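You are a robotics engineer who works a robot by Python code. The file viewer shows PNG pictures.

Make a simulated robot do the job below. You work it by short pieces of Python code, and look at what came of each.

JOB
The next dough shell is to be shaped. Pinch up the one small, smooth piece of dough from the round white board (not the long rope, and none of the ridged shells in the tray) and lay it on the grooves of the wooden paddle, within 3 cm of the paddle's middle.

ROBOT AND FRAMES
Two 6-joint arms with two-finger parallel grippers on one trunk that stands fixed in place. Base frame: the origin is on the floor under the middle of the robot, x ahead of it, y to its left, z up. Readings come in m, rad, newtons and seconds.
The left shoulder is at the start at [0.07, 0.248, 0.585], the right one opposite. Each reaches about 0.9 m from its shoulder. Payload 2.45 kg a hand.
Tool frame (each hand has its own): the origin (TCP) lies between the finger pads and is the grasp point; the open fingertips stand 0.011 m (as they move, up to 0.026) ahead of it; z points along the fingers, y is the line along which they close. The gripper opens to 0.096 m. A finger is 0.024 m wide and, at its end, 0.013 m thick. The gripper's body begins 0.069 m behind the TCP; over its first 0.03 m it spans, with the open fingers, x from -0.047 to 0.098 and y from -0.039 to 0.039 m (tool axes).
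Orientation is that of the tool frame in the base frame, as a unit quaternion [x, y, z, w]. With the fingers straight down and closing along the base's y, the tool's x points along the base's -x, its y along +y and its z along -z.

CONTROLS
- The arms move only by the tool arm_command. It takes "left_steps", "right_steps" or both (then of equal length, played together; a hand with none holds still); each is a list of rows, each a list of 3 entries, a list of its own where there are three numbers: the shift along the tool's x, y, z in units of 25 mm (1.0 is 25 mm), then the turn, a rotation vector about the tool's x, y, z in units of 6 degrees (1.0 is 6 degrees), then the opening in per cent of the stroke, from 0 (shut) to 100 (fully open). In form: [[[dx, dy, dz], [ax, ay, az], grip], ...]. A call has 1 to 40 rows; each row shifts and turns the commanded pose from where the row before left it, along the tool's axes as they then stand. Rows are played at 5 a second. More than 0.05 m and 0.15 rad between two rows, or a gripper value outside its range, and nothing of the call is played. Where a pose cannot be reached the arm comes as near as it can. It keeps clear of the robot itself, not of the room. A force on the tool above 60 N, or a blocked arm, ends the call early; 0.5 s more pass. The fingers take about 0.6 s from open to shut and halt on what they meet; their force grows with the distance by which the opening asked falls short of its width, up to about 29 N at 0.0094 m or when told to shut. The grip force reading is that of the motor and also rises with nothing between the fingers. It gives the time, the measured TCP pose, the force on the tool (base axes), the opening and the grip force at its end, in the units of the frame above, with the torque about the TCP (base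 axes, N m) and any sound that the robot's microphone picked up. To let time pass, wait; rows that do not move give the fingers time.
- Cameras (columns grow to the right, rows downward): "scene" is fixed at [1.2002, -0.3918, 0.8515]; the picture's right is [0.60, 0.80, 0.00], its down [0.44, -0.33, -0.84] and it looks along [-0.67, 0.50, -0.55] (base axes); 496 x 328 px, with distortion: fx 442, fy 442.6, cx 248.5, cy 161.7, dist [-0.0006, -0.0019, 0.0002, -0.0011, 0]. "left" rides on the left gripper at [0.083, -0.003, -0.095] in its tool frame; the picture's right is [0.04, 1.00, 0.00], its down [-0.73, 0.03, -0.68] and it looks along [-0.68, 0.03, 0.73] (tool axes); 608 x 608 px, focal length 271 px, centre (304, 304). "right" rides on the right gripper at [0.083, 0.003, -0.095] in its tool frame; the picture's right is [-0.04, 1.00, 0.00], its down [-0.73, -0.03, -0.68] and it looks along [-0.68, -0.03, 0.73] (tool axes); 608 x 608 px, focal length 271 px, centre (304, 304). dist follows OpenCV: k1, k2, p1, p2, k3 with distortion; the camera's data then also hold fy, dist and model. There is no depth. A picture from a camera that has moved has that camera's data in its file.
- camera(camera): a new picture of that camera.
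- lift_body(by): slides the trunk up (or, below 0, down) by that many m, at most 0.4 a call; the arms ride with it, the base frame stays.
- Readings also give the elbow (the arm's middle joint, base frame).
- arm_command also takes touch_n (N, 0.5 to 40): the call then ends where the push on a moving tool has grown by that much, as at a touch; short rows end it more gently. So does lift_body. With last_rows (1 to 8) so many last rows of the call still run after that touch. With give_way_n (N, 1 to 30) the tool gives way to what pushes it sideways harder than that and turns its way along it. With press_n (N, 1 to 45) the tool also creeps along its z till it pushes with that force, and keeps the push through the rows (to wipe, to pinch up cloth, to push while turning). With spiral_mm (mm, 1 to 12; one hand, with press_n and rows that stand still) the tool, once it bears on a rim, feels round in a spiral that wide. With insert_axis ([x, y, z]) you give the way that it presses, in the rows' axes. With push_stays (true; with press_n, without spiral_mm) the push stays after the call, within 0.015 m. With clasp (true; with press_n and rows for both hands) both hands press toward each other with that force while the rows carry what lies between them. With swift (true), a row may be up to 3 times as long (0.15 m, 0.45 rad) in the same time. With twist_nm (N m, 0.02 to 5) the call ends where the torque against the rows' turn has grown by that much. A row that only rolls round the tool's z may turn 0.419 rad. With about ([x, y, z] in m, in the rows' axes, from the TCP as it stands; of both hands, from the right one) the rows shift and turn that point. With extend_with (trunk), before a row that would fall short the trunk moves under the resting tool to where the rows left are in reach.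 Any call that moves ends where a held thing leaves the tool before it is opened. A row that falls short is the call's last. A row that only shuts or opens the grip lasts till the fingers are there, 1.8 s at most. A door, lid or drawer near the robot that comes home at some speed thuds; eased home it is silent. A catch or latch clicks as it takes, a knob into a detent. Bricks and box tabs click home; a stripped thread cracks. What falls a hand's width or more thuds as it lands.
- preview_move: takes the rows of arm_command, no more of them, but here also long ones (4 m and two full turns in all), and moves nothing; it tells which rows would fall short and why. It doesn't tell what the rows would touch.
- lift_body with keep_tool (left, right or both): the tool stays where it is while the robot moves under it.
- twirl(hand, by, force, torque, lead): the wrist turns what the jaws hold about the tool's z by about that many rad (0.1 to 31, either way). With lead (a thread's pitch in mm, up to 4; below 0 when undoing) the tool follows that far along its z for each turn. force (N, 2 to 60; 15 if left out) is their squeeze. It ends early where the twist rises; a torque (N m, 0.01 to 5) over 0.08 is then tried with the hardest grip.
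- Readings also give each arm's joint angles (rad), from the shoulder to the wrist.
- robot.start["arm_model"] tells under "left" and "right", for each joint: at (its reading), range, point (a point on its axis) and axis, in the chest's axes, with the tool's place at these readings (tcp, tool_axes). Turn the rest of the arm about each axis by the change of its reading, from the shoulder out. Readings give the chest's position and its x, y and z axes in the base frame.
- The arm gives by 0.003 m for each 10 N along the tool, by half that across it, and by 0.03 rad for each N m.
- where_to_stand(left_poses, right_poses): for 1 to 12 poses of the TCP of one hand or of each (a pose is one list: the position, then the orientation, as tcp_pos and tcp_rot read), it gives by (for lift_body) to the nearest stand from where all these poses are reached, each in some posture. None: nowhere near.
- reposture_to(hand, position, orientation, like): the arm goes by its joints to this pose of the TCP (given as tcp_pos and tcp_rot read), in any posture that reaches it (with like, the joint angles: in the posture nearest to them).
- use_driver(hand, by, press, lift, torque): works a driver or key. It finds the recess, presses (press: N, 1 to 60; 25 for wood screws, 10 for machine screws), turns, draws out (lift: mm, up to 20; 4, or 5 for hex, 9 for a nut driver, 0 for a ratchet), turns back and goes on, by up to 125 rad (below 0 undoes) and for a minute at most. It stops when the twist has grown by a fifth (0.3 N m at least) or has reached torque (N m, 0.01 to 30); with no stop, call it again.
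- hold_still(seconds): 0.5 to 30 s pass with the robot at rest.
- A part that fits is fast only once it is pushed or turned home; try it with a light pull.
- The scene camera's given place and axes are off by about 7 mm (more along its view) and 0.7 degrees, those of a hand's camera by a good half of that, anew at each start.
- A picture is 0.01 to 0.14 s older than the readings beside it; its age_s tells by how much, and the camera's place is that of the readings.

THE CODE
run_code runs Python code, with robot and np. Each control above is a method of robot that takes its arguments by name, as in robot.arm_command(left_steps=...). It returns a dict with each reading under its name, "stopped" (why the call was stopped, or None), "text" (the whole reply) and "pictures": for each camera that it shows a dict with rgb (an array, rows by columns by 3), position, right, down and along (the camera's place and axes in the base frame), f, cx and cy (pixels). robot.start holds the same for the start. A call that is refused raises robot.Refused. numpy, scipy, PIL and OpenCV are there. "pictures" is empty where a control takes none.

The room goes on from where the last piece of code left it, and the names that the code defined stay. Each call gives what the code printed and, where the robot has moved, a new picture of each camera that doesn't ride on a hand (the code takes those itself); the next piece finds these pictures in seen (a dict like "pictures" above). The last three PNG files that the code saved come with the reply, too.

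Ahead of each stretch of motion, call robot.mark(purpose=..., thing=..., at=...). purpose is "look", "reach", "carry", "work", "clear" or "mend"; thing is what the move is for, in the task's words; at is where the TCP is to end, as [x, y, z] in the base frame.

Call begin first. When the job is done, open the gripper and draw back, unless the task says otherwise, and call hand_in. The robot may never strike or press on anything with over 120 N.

Request:
begin()

```text
The code runs in /workdir/runs/start0.
time: 0.0
left_tcp_pos: [0.2889, 0.3641, 0.2428]
left_tcp_rot: [-0.001, 1.0, 0.001, 0.0]
left_contact_force: [-0.1, -0.6, -0.1]
left_moment: [-0.01, 0.02, -0.05]
left_opening: 0.0957
left_grip_force: 0.1
left_joint angles: [2.243, 0.925, 0.0, 2.494, 0.895, 0.688, -1.569]
left_elbow: [0.2685, 0.5461, 0.6994]
right_tcp_pos: [0.6777, -0.2502, 0.6096]
right_tcp_rot: [0.0, 1.0, 0.0, 0.001]
right_contact_force: [-0.1, -0.1, -0.3]
right_moment: [0.02, 0.02, 0.0]
right_opening: 0.0961
right_grip_force: 0.0
right_joint angles: [2.323, -0.003, 0.0, 0.862, 0.0, -1.461, 0.003]
right_elbow: [0.368, -0.2462, 0.8207]
trunk travel left (down, up): [-0.069, 0.771]
chest position: [-0.0005, -0.0028, 0.5857]
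chest axes: [[1.0, 0.0, 0.0013], [0.0, 1.0, 0.0038], [-0.0013, -0.0038, 1.0]]
at 0 s; pictures: scene
```

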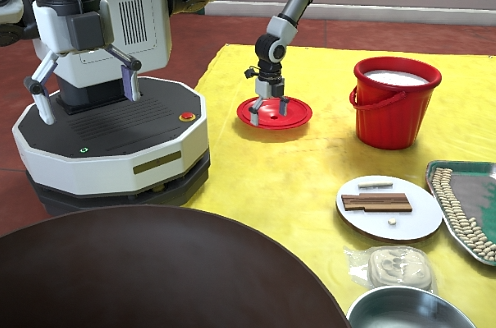

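```python
from PIL import Image
import cv2
print(robot.start.keys())
for k,v in robot.start.items():
    if k not in('pictures','text'): print(k,v)
sc=robot.start['pictures']['scene']
print({k:v for k,v in sc.items() if k!='rgb'})
def save(p,name,crop=None,s=1):
    im=Image.fromarray(np.array(p['rgb'],dtype=np.uint8))
    if crop: im=im.crop(crop)
    if s!=1: im=im.resize((int(im.width*s),int(im.height*s)),Image.BICUBIC)
    im.save(name)
save(sc,'a.png',(320,150,496,260),6)
L=robot.camera(camera='left'); R=robot.camera(camera='right')
print(L.keys())
L=L['pictures']['left'];R=R['pictures']['right']
save(L,'l.png');save(R,'r.png')
for p in (L,R):print({k:v for k,v in p.items() if k!='rgb'})
```

```text
dict_keys(['stopped', 'text', 'time', 'left_tcp_pos', 'left_tcp_rot', 'left_contact_force', 'left_moment', 'left_opening', 'left_grip_force', 'left_joint angles', 'left_elbow', 'right_tcp_pos', 'right_tcp_rot', 'right_contact_force', 'right_moment', 'right_opening', 'right_grip_force', 'right_joint angles', 'right_elbow', 'trunk travel left (down, up)', 'chest position', 'chest axes', 'pictures', 'arm_model'])
stopped None
time 0.0
left_tcp_pos [0.2889, 0.3641, 0.2428]
left_tcp_rot [-0.001, 1.0, 0.001, 0.0]
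left_contact_force [-0.1, -0.6, -0.1]
left_moment [-0.01, 0.02, -0.05]
left_opening 0.0957
left_grip_force 0.1
left_joint angles [2.243, 0.925, 0.0, 2.494, 0.895, 0.688, -1.569]
left_elbow [0.2685, 0.5461, 0.6994]
right_tcp_pos [0.6777, -0.2502, 0.6096]
right_tcp_rot [0.0, 1.0, 0.0, 0.001]
right_contact_force [-0.1, -0.1, -0.3]
right_moment [0.02, 0.02, 0.0]
right_opening 0.0961
right_grip_force 0.0
right_joint angles [2.323, -0.003, 0.0, 0.862, 0.0, -1.461, 0.003]
right_elbow [0.368, -0.2462, 0.8207]
trunk travel left (down, up) [-0.069, 0.771]
chest position [-0.0005, -0.0028, 0.5857]
chest axes [[1.0, 0.0, 0.0013], [0.0, 1.0, 0.0038], [-0.0013, -0.0038, 1.0]]
arm_model {'left': {'at': [2.24205, 0.92433, 0.0, 2.49442, 0.89466, 0.68801, -1.56923], 'range': [[-1.15192, 2.96706], [-0.40143, 2.56563], [0.0, 0.0], [0.03491, 2.51327], [-2.86234, 2.86234], [-2.00713, 2.00713], [-3.00197, 3.00197]], 'point': [[0.0708, 0.1781, -0.0013], [0.0708, 0.2505, -0.0015], [0.124, 0.3406, 0.0403], [0.2675, 0.5508, 0.1136], [0.2914, 0.502, 0.0246], [0.2909, 0.3666, -0.1381], [0.2908, 0.3663, -0.1931]], 'axis': [[0.0, -1.0, 0.0038], [-0.6209, 0.003, 0.7839], [0.0, 0.0, 0.0], [-0.6257, 0.6005, -0.4979], [0.0024, 0.6397, 0.7686], [1.0, -0.0016, -0.0017], [0.0017, 0.0061, 1.0]], 'slides': [False, False, False, False, False, False, False], 'tcp': [0.2905, 0.3654, -0.3446], 'tool_axes': [[-1.0, 0.0001, 0.0017], [0.0001, 1.0, -0.0061], [-0.0017, -0.0061, -1.0]]}, 'right': {'at': [2.32251, -0.00367, 0.0, 0.86272, -0.00052, -1.45997, 0.00297], 'range': [[-1.15192, 2.96706], [-0.40143, 2.56563], [0.0, 0.0], [0.03491, 2.51327], [-2.86234, 2.86234], [-2.00713, 2.00713], [-3.00197, 3.00197]], 'point': [[0.0708, -0.1737, 0.0001], [0.0708, -0.246, 0.0004], [0.1532, -0.2453, 0.0772], [0.3667, -0.2437, 0.234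], [0.4692, -0.2433, 0.2536], [0.6794, -0.2429, 0.2299], [0.6794, -0.2433, 0.1749]], 'axis': [[0.0, -1.0, 0.0038], [0.682, -0.0028, -0.7313], [0.0, 0.0, 0.0], [-0.0027, 1.0, -0.0063], [0.9937, 0.002, -0.112], [0.0028, -1.0, 0.0068], [-0.0015, -0.0068, -1.0]], 'slides': [False, False, False, False, False, False, False], 'tcp': [0.6791, -0.2443, 0.0233], 'tool_axes': [[-1.0, 0.0003, 0.0015], [0.0002, 1.0, -0.0068], [-0.0015, -0.0068, -1.0]]}}
{'position': array([ 1.2002, -0.3918,  0.8515]), 'right': array([0.6028, 0.7979, 0.    ]), 'down': array([ 0.4378, -0.3307, -0.836 ]), 'along': array([-0.6671,  0.504 , -0.5487]), 'f': 442.0, 'cx': 248.5, 'cy': 161.7, 'fy': 442.6, 'dist': array([-0.0006, -0.0019,  0.0002, -0.0011,  0.    ]), 'model': 'radial', 'age_s': 0.081}
dict_keys(['stopped', 'text', 'taken', 'pictures'])
{'position': array([0.2076, 0.3599, 0.3405]), 'right': array([-0.0404,  0.9992,  0.0027]), 'down': array([0.7326, 0.0277, 0.68  ]), 'along': array([ 0.6795,  0.0295, -0.7331]), 'f': 271.0, 'cx': 304.0, 'cy': 304.0, 'age_s': 0.097}
{'position': array([ 0.5952, -0.2459,  0.7041]), 'right': array([ 3.990e-02,  9.992e-01, -3.000e-04]), 'down': array([ 0.7334, -0.029 ,  0.6793]), 'along': array([ 0.6786, -0.0272, -0.7339]), 'f': 271.0, 'cx': 304.0, 'cy': 304.0, 'age_s': 0.101}
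at 0 s; pictures: a.png, l.png, r.png
```

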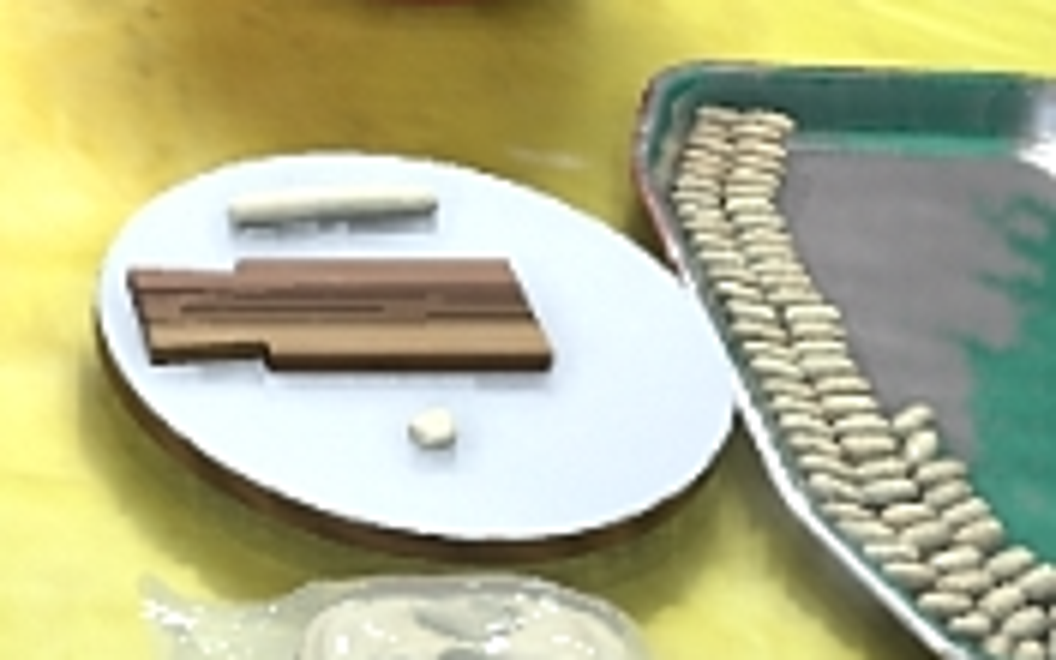

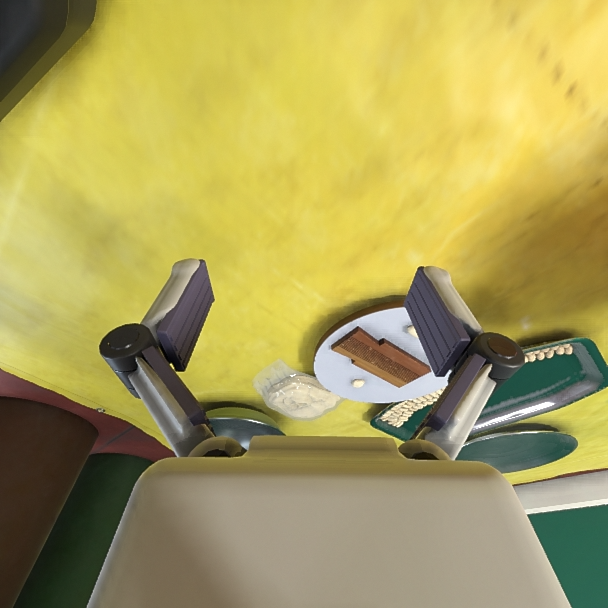

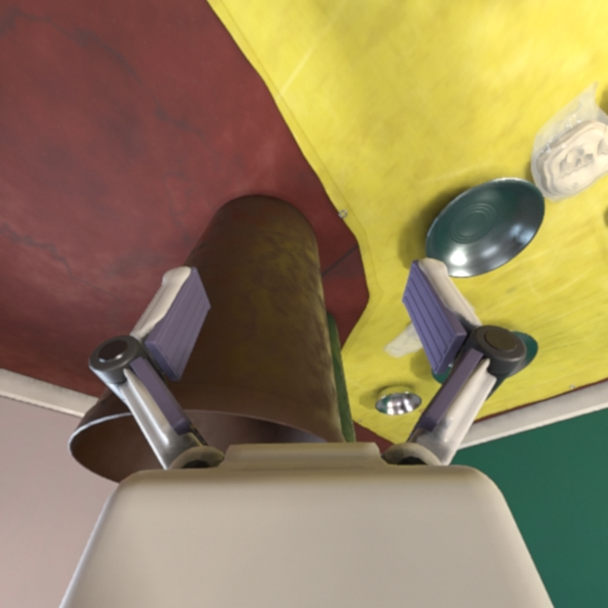

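```python
save(L,'l.png',(300,280,460,420),6)
save(sc,'a.png',None,2)
def ray(p,u,v):
    x=(u-p['cx'])/p['f']; y=(v-p['cy'])/p.get('fy',p['f'])
    d=np.array(p['along'])+x*np.array(p['right'])+y*np.array(p['down'])
    return np.array(p['position']),d/np.linalg.norm(d)
def tri(*rs):
    A=np.zeros((3,3));b=np.zeros(3)
    for o,d in rs:
        M=np.eye(3)-np.outer(d,d);A+=M;b+=M@o
    x=np.linalg.solve(A,b)
    return x,[np.linalg.norm(np.cross(x-o,d)) for o,d in rs]
def onz(p,u,v,z):
    o,d=ray(p,u,v);return o+d*(z-o[2])/d[2]
def proj(p,X):
    q=np.array(X)-p['position'];z=q@p['along']
    return np.array([p['cx']+p['f']*(q@p['right'])/z,p['cy']+p.get('fy',p['f'])*(q@p['down'])/z])
print(tri(ray(sc,320+433/6-.5,150+428/6-.5),ray(L,358,383)))
```

```text
(array([0.69476368, 0.48875768, 0.04470557]), [np.float64(0.0021281514448551315), np.float64(0.0021281514448551896)])
at 0 s; pictures: l.png, a.png
```

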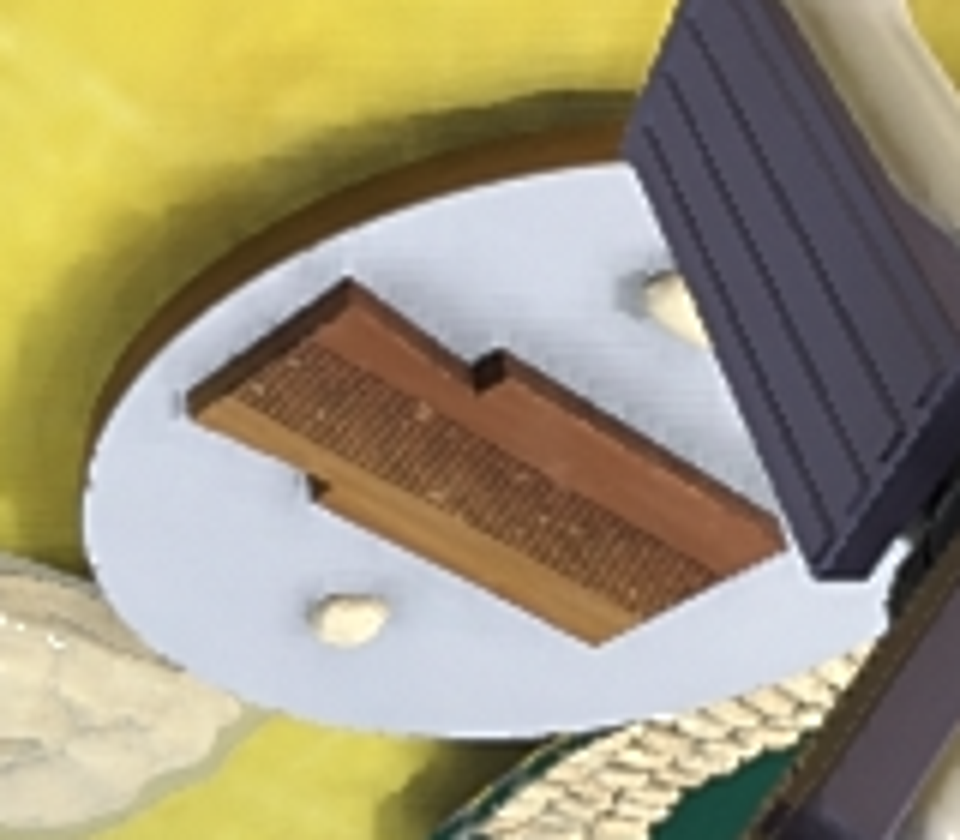

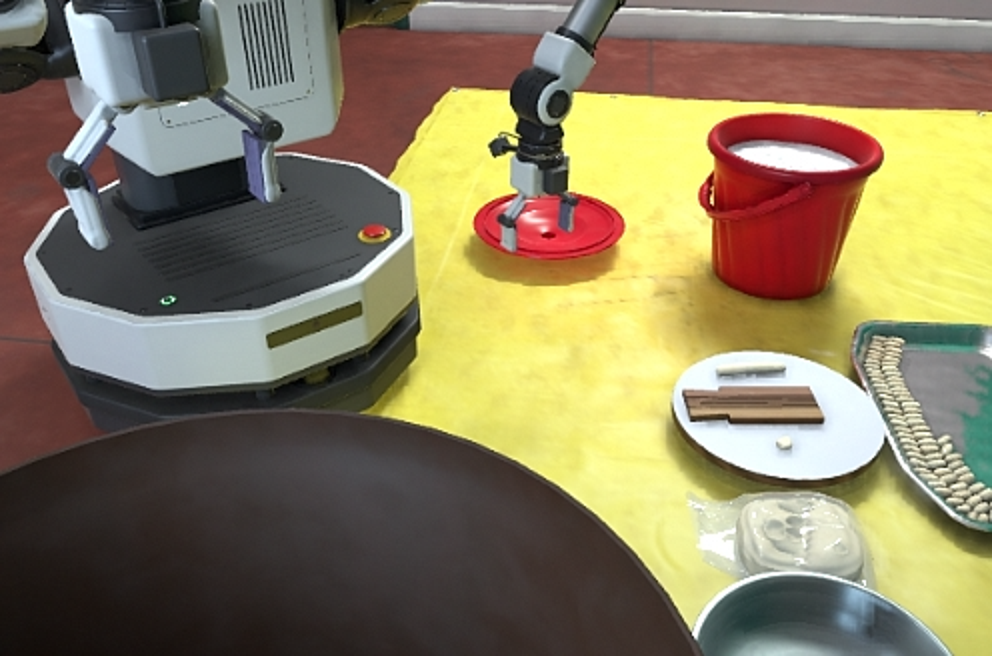

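```python
def S(u,v): return ray(sc,320+u/6-.5,150+v/6-.5)
def Lr(u,v): return ray(L,300+u/6-.5,280+v/6-.5)
prs={'hf':((130,270),(352,287)),'hn':((152,347),(192,415)),'tf':((508,260),(785,545)),'tn':((552,352),(597,645)),'sf':((238,260),(505,357)),'sn':((270,355),(315,502)),'piece':((433,428),(349,620))}
P={}
for k,(a,b) in prs.items():
    P[k],e=tri(S(*a),Lr(*b));print(k,P[k].round(4),np.round(e,4))
print((P['hf']+P['hn']+P['tf']+P['tn'])/4)
print(robot.where_to_stand(left_poses=[[0.695,0.489,0.04,0,1,0,0],[0.64,0.53,0.06,0,1,0,0]]))
```

```text
hf [0.5294 0.4615 0.0455] [0.0003 0.0003]
hn [0.5802 0.4227 0.0493] [0.0008 0.0008]
tf [0.6393 0.6171 0.0487] [0.0014 0.0014]
tn [0.6975 0.5724 0.0504] [0.0021 0.0021]
sf [0.5566 0.5099 0.0458] [0.0005 0.0005]
sn [0.6186 0.4635 0.0504] [0.002 0.002]
piece [0.6948 0.4884 0.0446] [0.0018 0.0018]
[0.6116094  0.51844519 0.04847114]
{'stopped': None, 'text': 'by: None', 'by': None, 'pictures': {}}
at 0 s; pictures: scene
```

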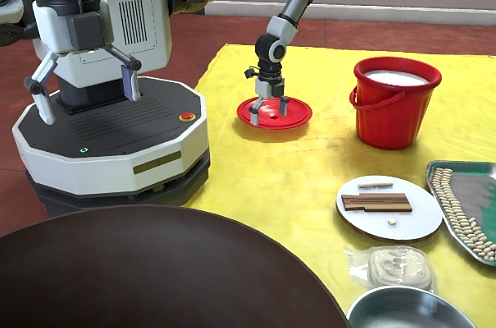

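```python
from scipy.spatial.transform import Rotation as Rot
print('bucket',onz(sc,385,136,0),'lid',onz(sc,274,113,0.02))
def Rtool(az,tilt):
    return Rot.from_euler('z',az,degrees=True)*Rot.from_euler('y',-tilt,degrees=True)*Rot.from_quat([0,1,0,0])
print(Rtool(20,20).as_matrix().round(2))
for az in (-10,5,20,35,53):
    for t in (8,12,16,20,25,30):
        q=list(Rtool(az,t).as_quat())
        print(az,t,robot.where_to_stand(left_poses=[[0.695,0.489,0.045]+q])['by'],end=' | ')
    print()
save(L,'l.png',(345,372,373,396),30)
save(sc,'a.png',(380,211,404,231),30)
```

```text
bucket [0.33813515 0.91843944 0.        ] lid [-0.03871994  0.6758459   0.02      ]
[[-0.88 -0.34  0.32]
 [-0.32  0.94  0.12]
 [-0.34  0.   -0.94]]
-10 8 None | -10 12 None | -10 16 None | -10 20 None | -10 25 None | -10 30 None | 
5 8 None | 5 12 None | 5 16 None | 5 20 None | 5 25 None | 5 30 None | 
20 8 None | 20 12 None | 20 16 None | 20 20 None | 20 25 None | 20 30 None | 
35 8 None | 35 12 None | 35 16 None | 35 20 None | 35 25 None | 35 30 None | 
53 8 None | 53 12 None | 53 16 None | 53 20 None | 53 25 None | 53 30 None |
at 0 s; pictures: scene, l.png, a.png
```

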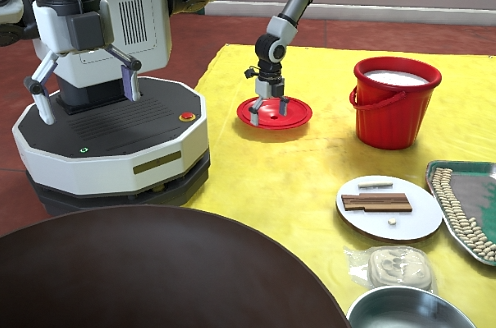

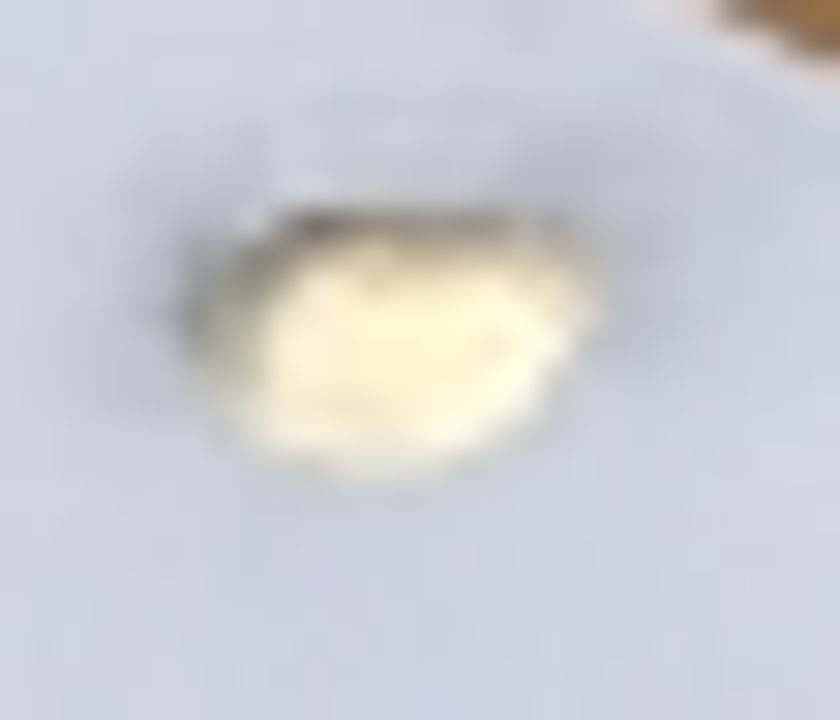

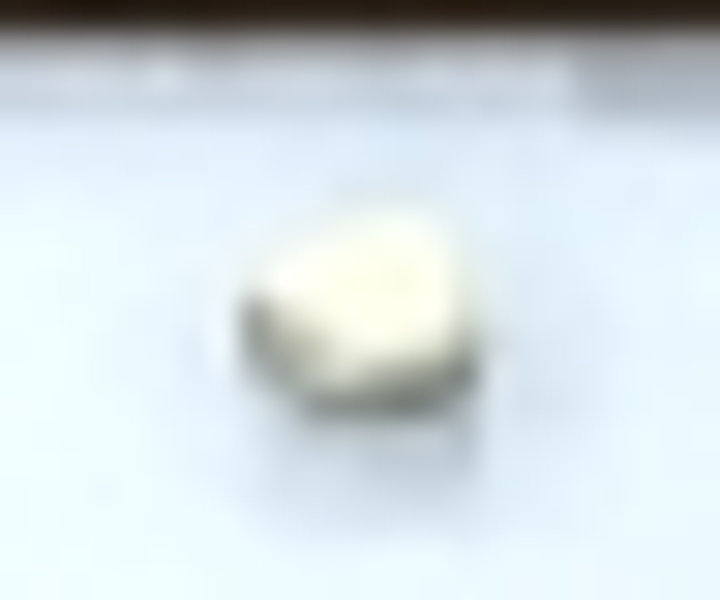

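```python
print(robot.where_to_stand(left_poses=[[0.2889, 0.3641, 0.2428,0,1,0,0]])['text'])
for az in (20,):
    for t in (30,35,40,45,50,60):
        q=[float(x) for x in Rtool(az,t).as_quat()]
        print(az,t,robot.where_to_stand(left_poses=[[0.695,0.489,0.045]+q])['by'],end=' | ')
print()
def rows_between(p0,R0,p1,R1,n,g0,g1=None,ease=False):
    g1=g0 if g1 is None else g1
    rv=(R0.inv()*R1).as_rotvec(); rows=[];pp=np.array(p0,float);Rp=R0
    for i in range(1,n+1):
        s=i/n
        if ease: s=s*s*(3-2*s)
        p=np.array(p0)+(np.array(p1)-np.array(p0))*s; Rn=R0*Rot.from_rotvec(rv*s)
        rows.append([(Rp.inv().apply(p-pp)/0.025).tolist(),(np.degrees((Rp.inv()*Rn).as_rotvec())/6).tolist(),float(g0+(g1-g0)*s)])
        pp=p;Rp=Rn
    return rows
p0=np.array(robot.start['left_tcp_pos']);R0=Rot.from_quat(robot.start['left_tcp_rot'])
for t in (0,20,30,45):
    r=robot.preview_move(left_steps=rows_between(p0,R0,[0.695,0.489,0.045],Rtool(20,t),15,100))
    print(t,r['text'])
```

```text
by: 0.0
20 30 None | 20 35 None | 20 40 None | 20 45 0.0 | 20 50 0.0 | 20 60 None | 
0 left hand would fall short: row 9, 10, 11, 12, 13, 14, 15 (row 9: joint 6 at its end (1 is at the shoulder); short by 0.013 m and 0.017 rad; no clear posture reaches the last pose from here; with extend_with the robot looks for a place from which the rows are in reach)
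20 left hand would fall short: row 11, 12, 13, 14, 15 (row 11: the arm can't take that pose from this posture; short by 0.016 m and 0.017 rad; the last pose is in reach with the trunk moved by -0.05 m; with extend_with the robot looks for a place from which the rows are in reach)
30 every row is in reach
45 every row is in reach
at 0 s; pictures: scene
```

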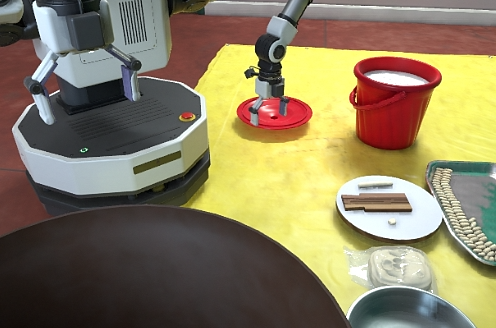

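```python
from scipy.optimize import least_squares
am=robot.start['arm_model']['left']
def fk(q,ch=np.array([-0.0005,-0.0028,0.5857]),Rc=np.array(robot.start['chest axes']).T):
    R=np.eye(3);t=np.zeros(3);pts=[]
    for i in range(7):
        a=np.array(am['axis'][i]);p=np.array(am['point'][i])
        pts.append(ch+Rc@(R@p+t))
        if np.linalg.norm(a)==0: continue
        Ri=Rot.from_rotvec(a/np.linalg.norm(a)*(q[i]-am['at'][i])).as_matrix()
        t=R@(p-Ri@p)+t;R=R@Ri
    return ch+Rc@(R@np.array(am['tcp'])+t),Rc@R@np.array(am['tool_axes']).T,pts
print(fk(robot.start['left_joint angles'])[:2])
idx=[0,1,3,4,5,6]
def ik(p,R,dz,q0):
    ch=np.array([-0.0005,-0.0028,0.5857+dz])
    def f(x):
        q=np.zeros(7);q[idx]=x
        pp,RR,_=fk(q,ch)
        return np.r_[pp-p,0.2*Rot.from_matrix(RR@R.as_matrix().T).as_rotvec()]
    rg=np.array(am['range'])[idx]
    s=least_squares(f,np.clip(np.array(q0)[idx],rg[:,0]+1e-3,rg[:,1]-1e-3),bounds=(rg[:,0],rg[:,1]))
    q=np.zeros(7);q[idx]=s.x
    return q,np.linalg.norm(s.fun),fk(q,ch)[2][3]
def track(p1,R1,dz,n=10):
    q=robot.start['left_joint angles'];rv=(R0.inv()*R1).as_rotvec();pa=p0+[0,0,dz]
    for i in range(1,n+1):
        q,e,el=ik(pa+(np.array(p1)-pa)*i/n,R0*Rot.from_rotvec(rv*i/n),dz,q)
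    return q,e,el
for dz in (0,-0.06):
  for az in (0,20,40):
    for t in (10,15,20,25,30):
        q,e,el=track([0.695,0.489,0.05],Rtool(az,t),dz)
        print(dz,az,t,q.round(2),round(e,4),el.round(2))
```

```text
(array([0.29082189, 0.36400572, 0.24298486]), array([[-1.00000149e+00, -1.11502503e-03,  5.88725213e-04],
       [-1.13176868e-03,  1.00002217e+00, -2.46411151e-03],
       [-5.85333363e-04, -2.46459829e-03, -1.00002491e+00]]))
0 0 10 [ 1.35  0.28  0.    0.68  2.8   0.36 -3.  ] 0.0625 [0.42 0.35 0.47]
0 0 15 [ 1.36  0.29  0.    0.75  2.78  0.24 -3.  ] 0.0567 [0.42 0.35 0.48]
0 0 20 [ 1.1   0.36  0.    0.18  0.43 -0.64 -0.6 ] 0.0034 [0.37 0.38 0.4 ]
0 0 25 [ 1.21  0.37  0.    0.44 -2.51  0.45  2.29] 0.0 [0.39 0.38 0.43]
0 0 30 [ 1.25  0.38  0.    0.58 -2.14  0.33  1.91] 0.0 [0.39 0.39 0.45]
0 20 10 [ 1.32  0.28  0.    0.59  2.86  0.45 -2.8 ] 0.0478 [0.41 0.35 0.46]
0 20 15 [ 1.32  0.28  0.    0.63  2.86  0.36 -2.79] 0.0382 [0.41 0.35 0.47]
0 20 20 [ 1.32  0.29  0.    0.67  2.86  0.26 -2.79] 0.0291 [0.41 0.36 0.47]
0 20 25 [ 1.26  0.33  0.    0.55  0.25 -0.3  -0.16] 0.0 [0.4  0.37 0.45]
0 20 30 [ 1.3   0.33  0.    0.67 -2.66  0.13  2.73] 0.0 [0.4  0.37 0.46]
0 40 10 [ 1.29  0.27  0.    0.52  2.86  0.53 -2.46] 0.0412 [0.41 0.35 0.45]
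0 40 15 [ 1.27  0.27  0.    0.51  2.86  0.48 -2.46] 0.0279 [0.41 0.35 0.45]
0 40 20 [ 1.26  0.28  0.    0.5   2.86  0.43 -2.45] 0.0147 [0.4  0.35 0.44]
0 40 25 [ 1.24  0.28  0.    0.49  2.86  0.38 -2.45] 0.0018 [0.4  0.35 0.44]
0 40 30 [ 1.27  0.27  0.    0.6   2.53  0.25 -2.13] 0.0 [0.41 0.35 0.45]
-0.06 0 10 [ 1.53  0.31  0.    0.89  2.74  0.35 -3.  ] 0.0558 [0.43 0.36 0.48]
-0.06 0 15 [ 1.55  0.32  0.    0.95  2.72  0.23 -3.  ] 0.05 [0.43 0.37 0.49]
-0.06 0 20 [ 1.56  0.34  0.    1.01  2.7   0.11 -3.  ] 0.0445 [0.42 0.37 0.49]
-0.06 0 25 [ 1.48  0.41  0.    0.81 -2.47  0.33  2.15] 0.0 [0.41 0.4  0.46]
-0.06 0 30 [ 1.49  0.42  0.    0.9  -2.02  0.26  1.68] 0.0 [0.41 0.4  0.47]
-0.06 20 10 [ 1.49  0.31  0.    0.77  2.86  0.48 -2.85] 0.037 [0.42 0.36 0.47]
-0.06 20 15 [ 1.5   0.32  0.    0.82  2.86  0.37 -2.85] 0.0281 [0.42 0.37 0.47]
-0.06 20 20 [ 1.51  0.33  0.    0.88  2.86  0.26 -2.85] 0.0198 [0.42 0.37 0.47]
-0.06 20 25 [ 1.52  0.34  0.    0.93  2.86  0.14 -2.85] 0.0121 [0.42 0.37 0.48]
-0.06 20 30 [ 1.52  0.36  0.    0.96  0.51 -0.05 -0.52] 0.0 [0.42 0.38 0.48]
-0.06 40 10 [ 1.46  0.3   0.    0.69  2.86  0.55 -2.51] 0.0293 [0.42 0.36 0.45]
-0.06 40 15 [ 1.46  0.31  0.    0.71  2.86  0.48 -2.51] 0.0161 [0.42 0.36 0.45]
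-0.06 40 20 [ 1.46  0.31  0.    0.74  2.86  0.41 -2.51] 0.0032 [0.42 0.36 0.46]
-0.06 40 25 [ 1.48  0.31  0.    0.83  2.64  0.29 -2.29] 0.0 [0.42 0.36 0.46]
-0.06 40 30 [ 1.5   0.3   0.    0.91  2.11  0.21 -1.76] 0.0 [0.43 0.36 0.47]
at 0 s; pictures: none, as the robot has not moved
```

```python
qs=[1.4,0.33,0,0.7,0.1,-0.4,-0.1]
for dz in (-0.04,-0.06):
  for az in (0,20,40):
    for t in (8,12,15,18,22):
        R=Rtool(az,t);zt=R.as_matrix()[:,2]
        out=[]
        for p in ([0.695,0.489,0.058],np.array([0.695,0.489,0.058])-0.09*zt,[0.612,0.518,0.072]):
            q,e,el=ik(np.array(p),R,dz,qs);out.append(f"{q[idx].round(2)} {e:.3f}")
        print(dz,az,t,' | '.join(out))
```

```text
-0.04 0 8 [ 1.21  0.35  0.18  0.21 -0.89 -0.44] 0.009 | [ 1.63  0.4   0.77  0.05 -0.72 -0.43] 0.000 | [ 1.57  0.48  0.96  0.14 -0.49 -0.6 ] 0.000
-0.04 0 12 [ 1.2   0.36  0.18  0.26 -0.85 -0.47] 0.001 | [ 1.69  0.42  0.92  0.07 -0.56 -0.48] 0.000 | [ 1.59  0.5   1.03  0.24 -0.38 -0.72] 0.000
-0.04 0 15 [ 1.32  0.37  0.45  0.29 -0.66 -0.56] 0.000 | [ 1.72  0.44  1.01  0.11 -0.46 -0.54] 0.000 | [ 1.61  0.51  1.08  0.37 -0.31 -0.86] 0.000
-0.04 0 18 [ 1.37  0.38  0.58  0.36 -0.54 -0.65] 0.000 | [ 1.74  0.46  1.09  0.18 -0.36 -0.62] 0.000 | [ 1.62  0.53  1.13  0.57 -0.25 -1.07] 0.000
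-0.04 0 22 [ 1.41  0.39  0.7   0.51 -0.42 -0.81] 0.000 | [ 1.77  0.48  1.18  0.38 -0.24 -0.85] 0.000 | [ 1.63  0.54  1.18  1.   -0.2  -1.51] 0.000
-0.04 20 8 [ 1.21  0.34  0.18  0.14 -0.89 -0.04] 0.008 | [ 1.64  0.38  0.8  -0.03 -0.7  -0.01] 0.000 | [ 1.58  0.47  0.98  0.03 -0.46 -0.15] 0.000
-0.04 20 12 [ 1.26  0.34  0.3   0.13 -0.77 -0.05] 0.000 | [ 1.7   0.39  0.96 -0.08 -0.52  0.02] 0.000 | [ 1.6   0.48  1.06  0.04 -0.33 -0.16] 0.000
-0.04 20 15 [ 1.36  0.34  0.52  0.12 -0.59 -0.07] 0.000 | [ 1.73  0.4   1.05 -0.12 -0.41  0.06] 0.000 | [ 1.62  0.49  1.12  0.06 -0.24 -0.19] 0.000
-0.04 20 18 [ 1.4   0.35  0.64  0.12 -0.46 -0.08] 0.000 | [ 1.75  0.4   1.14 -0.19 -0.29  0.11] 0.000 | [ 1.63  0.49  1.17  0.12 -0.15 -0.26] 0.000
-0.04 20 22 [ 1.44  0.35  0.75  0.13 -0.31 -0.11] 0.000 | [ 1.78  0.41  1.23 -0.37 -0.15  0.29] 0.000 | [ 1.64  0.5   1.22  0.74 -0.04 -0.89] 0.000
-0.04 40 8 [ 1.21  0.32  0.18  0.07 -0.89  0.36] 0.009 | [ 1.63  0.35  0.78 -0.1  -0.72  0.42] 0.000 | [ 1.57  0.45  0.97 -0.08 -0.47  0.31] 0.000
-0.04 40 12 [ 1.21  0.32  0.18  0.04 -0.85  0.39] 0.001 | [ 1.68  0.35  0.93 -0.21 -0.56  0.51] 0.000 | [ 1.6   0.45  1.06 -0.19 -0.34  0.42] 0.000
-0.04 40 15 [ 1.33  0.32  0.47 -0.05 -0.64  0.43] 0.000 | [ 1.72  0.35  1.02 -0.32 -0.46  0.62] 0.000 | [ 1.62  0.45  1.11 -0.33 -0.26  0.55] 0.000
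-0.04 40 18 [ 1.38  0.31  0.59 -0.13 -0.51  0.5 ] 0.000 | [ 1.74  0.34  1.1  -0.47 -0.37  0.77] 0.000 | [ 1.63  0.45  1.16 -0.57 -0.19  0.79] 0.000
-0.04 40 22 [ 1.42  0.31  0.71 -0.28 -0.38  0.64] 0.000 | [ 1.76  0.33  1.19 -0.8  -0.27  1.11] 0.000 | [ 1.63  0.44  1.21 -1.25 -0.13  1.48] 0.000
-0.06 0 8 [ 1.24  0.36  0.18  0.19 -0.94 -0.43] 0.004 | [ 1.68  0.41  0.82  0.02 -0.72 -0.42] 0.000 | [ 1.63  0.5   1.02  0.08 -0.49 -0.57] 0.000
-0.06 0 12 [ 1.36  0.37  0.46  0.22 -0.74 -0.5 ] 0.000 | [ 1.74  0.43  0.97  0.03 -0.57 -0.46] 0.000 | [ 1.66  0.52  1.09  0.17 -0.38 -0.67] 0.000
-0.06 0 15 [ 1.42  0.38  0.59  0.26 -0.61 -0.57] 0.000 | [ 1.77  0.45  1.06  0.06 -0.46 -0.5 ] 0.000 | [ 1.67  0.53  1.14  0.28 -0.3  -0.79] 0.000
-0.06 0 18 [ 1.46  0.39  0.69  0.33 -0.51 -0.65] 0.000 | [ 1.8   0.47  1.13  0.11 -0.36 -0.57] 0.000 | [ 1.68  0.54  1.18  0.47 -0.24 -0.99] 0.000
-0.06 0 22 [ 1.49  0.4   0.79  0.48 -0.39 -0.81] 0.000 | [ 1.82  0.49  1.22  0.27 -0.24 -0.75] 0.000 | [ 1.69  0.56  1.23  0.91 -0.18 -1.44] 0.000
-0.06 20 8 [ 1.24  0.34  0.18  0.13 -0.94 -0.04] 0.002 | [ 1.69  0.39  0.85 -0.06 -0.7   0.01] 0.000 | [ 1.64  0.48  1.04 -0.03 -0.46 -0.11] 0.000
-0.06 20 12 [ 1.39  0.35  0.51  0.09 -0.68 -0.05] 0.000 | [ 1.75  0.4   1.   -0.12 -0.53  0.05] 0.000 | [ 1.67  0.49  1.12 -0.04 -0.33 -0.11] 0.000
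-0.06 20 15 [ 1.44  0.35  0.64  0.08 -0.55 -0.06] 0.000 | [ 1.78  0.4   1.09 -0.17 -0.42  0.09] 0.000 | [ 1.68  0.5   1.17 -0.05 -0.24 -0.11] 0.000
-0.06 20 18 [ 1.48  0.36  0.74  0.08 -0.43 -0.07] 0.000 | [ 1.81  0.41  1.18 -0.25 -0.31  0.15] 0.000 | [ 1.69  0.51  1.22 -0.05 -0.15 -0.11] 0.000
-0.06 20 22 [ 1.51  0.36  0.84  0.08 -0.29 -0.08] 0.000 | [ 1.83  0.42  1.27 -0.46 -0.17  0.36] 0.000 | [ 1.7   0.51  1.28  0.05 -0.03 -0.23] 0.000
-0.06 40 8 [ 1.24  0.33  0.18  0.06 -0.94  0.36] 0.003 | [ 1.68  0.36  0.83 -0.13 -0.72  0.43] 0.000 | [ 1.64  0.46  1.03 -0.14 -0.46  0.35] 0.000
-0.06 40 12 [ 1.37  0.33  0.47 -0.02 -0.72  0.4 ] 0.000 | [ 1.74  0.36  0.97 -0.24 -0.57  0.53] 0.000 | [ 1.66  0.46  1.11 -0.26 -0.35  0.47] 0.000
-0.06 40 15 [ 1.43  0.32  0.6  -0.09 -0.59  0.45] 0.000 | [ 1.77  0.35  1.06 -0.35 -0.47  0.64] 0.000 | [ 1.68  0.46  1.16 -0.41 -0.27  0.62] 0.000
-0.06 40 18 [ 1.46  0.32  0.7  -0.18 -0.48  0.53] 0.000 | [ 1.79  0.35  1.14 -0.5  -0.38  0.79] 0.000 | [ 1.69  0.46  1.21 -0.67 -0.2   0.87] 0.000
-0.06 40 22 [ 1.5   0.32  0.8  -0.34 -0.36  0.68] 0.000 | [ 1.81  0.34  1.23 -0.82 -0.29  1.12] 0.000 | [ 1.69  0.46  1.27 -1.31 -0.15  1.52] 0.000
at 0 s; pictures: none, as the robot has not moved
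```

```python
Rg=Rtool(20,14);zt=Rg.as_matrix()[:,2]
pre=np.array([0.695,0.489,0.058])-0.085*zt
qpre,e,el=ik(pre,Rg,-0.06,qs);print(pre,qpre,e)
q0=np.array(robot.start['left_joint angles'])
for s in np.linspace(0,1,11):
    p,R,pts=fk(q0+(qpre-q0)*s,np.array([-0.0005,-0.0028,0.5257]))
    print(round(s,1),p.round(3),'z',R[:,2].round(2),'cam',(p+R@[0.098,0,-0.069]).round(3),'elbow',pts[3].round(2))
```

```text
[0.67567676 0.48196692 0.14047514] [ 1.75766595  0.39943834  0.          1.04627582 -0.13547859 -0.4559996
  0.06161112] 6.204636329159557e-14
0.0 [0.291 0.364 0.183] z [ 0. -0. -1.] cam [0.193 0.364 0.252] elbow [0.27 0.55 0.64]
0.1 [0.345 0.386 0.164] z [ 0.1  0.  -1. ] cam [0.241 0.376 0.223] elbow [0.28 0.54 0.64]
0.2 [0.395 0.407 0.151] z [ 0.18  0.01 -0.98] cam [0.288 0.39  0.201] elbow [0.3  0.52 0.64]
0.3 [0.443 0.426 0.141] z [ 0.25  0.   -0.97] cam [0.333 0.404 0.184] elbow [0.32 0.51 0.63]
0.4 [0.487 0.442 0.135] z [ 0.3  -0.01 -0.95] cam [0.376 0.418 0.173] elbow [0.34 0.49 0.63]
0.5 [0.527 0.455 0.132] z [ 0.32 -0.02 -0.95] cam [0.415 0.429 0.167] elbow [0.35 0.48 0.62]
0.6 [0.563 0.465 0.13 ] z [ 0.33 -0.03 -0.94] cam [0.451 0.438 0.165] elbow [0.37 0.46 0.61]
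0.7 [0.595 0.472 0.13 ] z [ 0.32 -0.03 -0.95] cam [0.484 0.445 0.167] elbow [0.38 0.45 0.6 ]
0.8 [0.625 0.477 0.132] z [ 0.29 -0.01 -0.96] cam [0.515 0.448 0.17 ] elbow [0.39 0.43 0.59]
0.9 [0.651 0.48  0.135] z [ 0.26  0.03 -0.96] cam [0.543 0.448 0.176] elbow [0.41 0.41 0.57]
1.0 [0.676 0.482 0.14 ] z [ 0.23  0.08 -0.97] cam [0.571 0.444 0.184] elbow [0.42 0.39 0.56]
at 0 s; pictures: none, as the robot has not moved
```

```python
robot.mark(purpose='reach',thing='small smooth piece of dough',at=[0.695,0.489,0.058])
r=robot.lift_body(by=-0.06);print(r['text'])
r=robot.reposture_to(hand='left',position=pre.tolist(),orientation=Rg.as_quat().tolist(),like=qpre.tolist());print(r['text'])
L2=robot.camera(camera='left')['pictures']['left'];save(L2,'l.png',None,1.6)
print({k:v for k,v in L2.items() if k!='rgb'})
```

```text
time: 1.4
left_tcp_pos: [0.2895, 0.3641, 0.1843]
left_tcp_rot: [-0.001, 1.0, 0.001, 0.001]
left_contact_force: [-0.2, 0.2, 0.4]
left_moment: [-0.02, 0.01, 0.0]
left_opening: 0.0957
left_grip_force: 0.0
left_joint angles: [2.229, 0.915, 0.0, 2.492, 0.874, 0.682, -1.548]
left_elbow: [0.2709, 0.5464, 0.641]
right_tcp_pos: [0.6783, -0.249, 0.5478]
right_tcp_rot: [0.0, 1.0, 0.001, 0.001]
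right_contact_force: [0.0, 0.9, 0.4]
right_moment: [-0.03, -0.02, -0.02]
right_opening: 0.0961
right_grip_force: 0.0
right_joint angles: [2.325, -0.003, 0.0, 0.873, 0.0, -1.45, 0.003]
right_elbow: [0.363, -0.2474, 0.76]
trunk travel left (down, up): [-0.009, 0.831]
chest position: [-0.0015, -0.0028, 0.5261]
chest axes: [[1.0, 0.0, 0.0012], [0.0, 1.0, 0.0038], [-0.0012, -0.0038, 1.0]]
time: 4.4
left_tcp_pos: [0.6751, 0.4816, 0.1407]
left_tcp_rot: [-0.172, 0.977, 0.023, 0.121]
left_contact_force: [0.8, -1.2, -0.5]
left_moment: [-0.01, -0.02, 0.01]
left_opening: 0.0957
left_grip_force: 0.0
left_joint angles: [1.747, 0.398, 0.0, 1.037, -0.126, -0.456, 0.054]
left_elbow: [0.4159, 0.3978, 0.5553]
right_tcp_pos: [0.6778, -0.249, 0.5484]
right_tcp_rot: [0.0, 1.0, 0.001, 0.001]
right_contact_force: [-0.2, -0.4, 0.7]
right_moment: [0.04, -0.01, 0.01]
right_opening: 0.0961
right_grip_force: 0.1
right_joint angles: [2.325, -0.003, 0.0, 0.873, 0.0, -1.45, 0.003]
right_elbow: [0.3643, -0.2456, 0.7627]
trunk travel left (down, up): [-0.009, 0.831]
chest position: [-0.001, -0.003, 0.5261]
chest axes: [[1.0, -0.0001, 0.0002], [0.0001, 1.0, 0.0041], [-0.0002, -0.0041, 1.0]]
{'position': array([0.5802, 0.4434, 0.2142]), 'right': array([-0.3755,  0.9269, -0.0062]), 'down': array([0.5044, 0.2099, 0.8376]), 'along': array([ 0.7776,  0.3114, -0.5463]), 'f': 271.0, 'cx': 304.0, 'cy': 304.0, 'age_s': 0.082}
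at 4 s; pictures: scene, l.png
```

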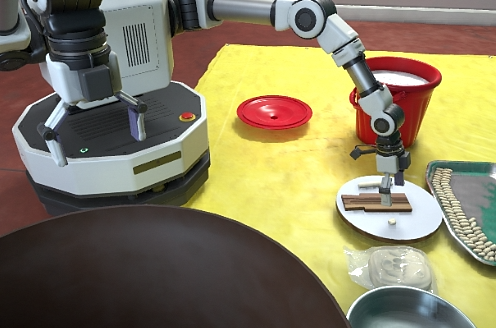

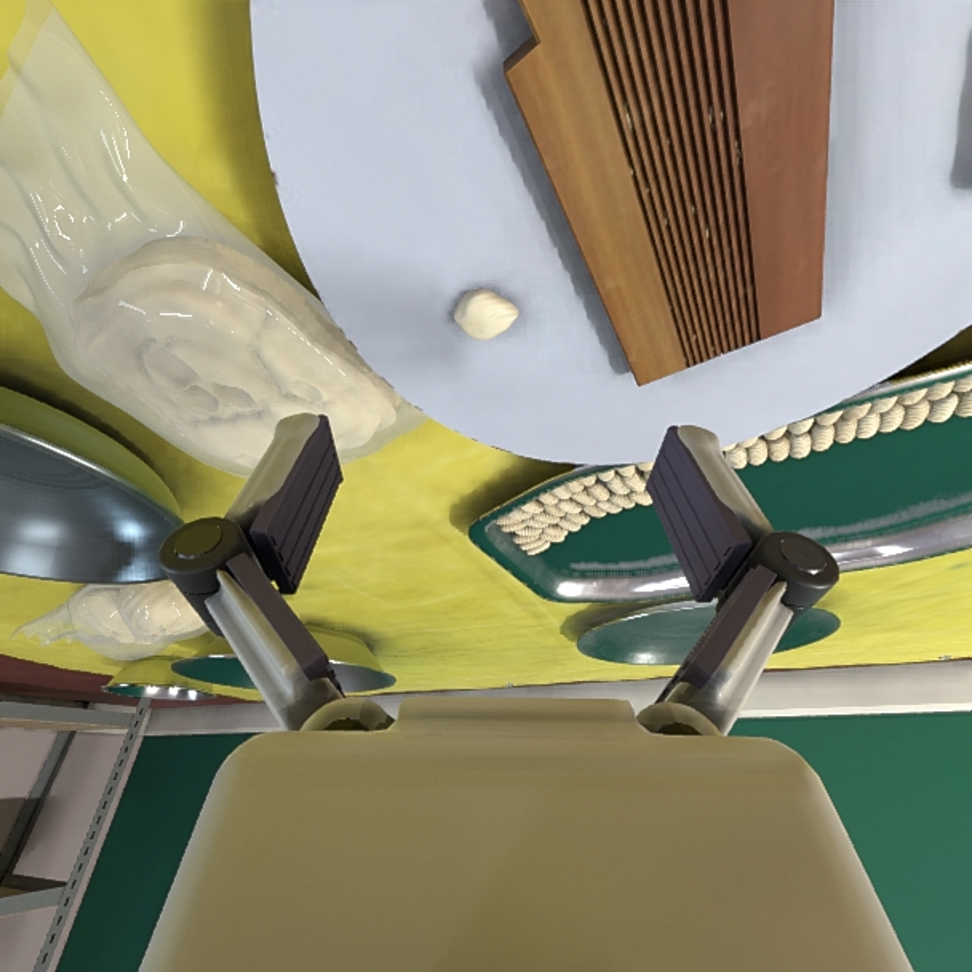

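```python
save(L2,'a.png',(274,170,334,222),15)
save(L2,'b.png',(300,0,560,260),4)
sc2=seen['scene'];save(sc2,'c.png',(320,130,460,250),7)
def L2r(u,v): return ray(L2,u/1.6-.5,v/1.6-.5)
for k,uv in {'tf':(822,317),'tn':(640,386),'sn':(505,72),'piece':(486,314)}.items():
    a,b=prs[k]
    print(k,*[ (x.round(4),np.round(e,4)) for x,e in (tri(S(*a),L2r(*uv)),tri(Lr(*b),L2r(*uv)),tri(S(*a),Lr(*b),L2r(*uv)))],sep='\n   ')
```

```text
tf
   (array([0.6357, 0.6239, 0.0437]), array([0.0018, 0.0018]))
   (array([0.6326, 0.6141, 0.0547]), array([0.0003, 0.0003]))
   (array([0.6371, 0.6181, 0.0491]), array([0.0029, 0.0021, 0.0034]))
tn
   (array([0.6968, 0.5731, 0.0486]), array([0.0011, 0.0011]))
   (array([0.6948, 0.5719, 0.0531]), array([0.0008, 0.0008]))
   (array([0.6971, 0.5728, 0.0502]), array([0.0022, 0.002 , 0.0007]))
sn
   (array([0.6159, 0.4628, 0.0472]), array([0.0015, 0.0015]))
   (array([0.6126, 0.462 , 0.0563]), array([0.0013, 0.0013]))
   (array([0.6166, 0.4628, 0.0505]), array([0.0021, 0.003 , 0.0028]))
piece
   (array([0.6935, 0.4879, 0.042 ]), array([0.0006, 0.0006]))
   (array([0.6874, 0.4864, 0.0504]), array([0.0012, 0.0012]))
   (array([0.6937, 0.488 , 0.0441]), array([0.0012, 0.0027, 0.0019]))
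at 4 s; pictures: a.png, b.png, c.png
```

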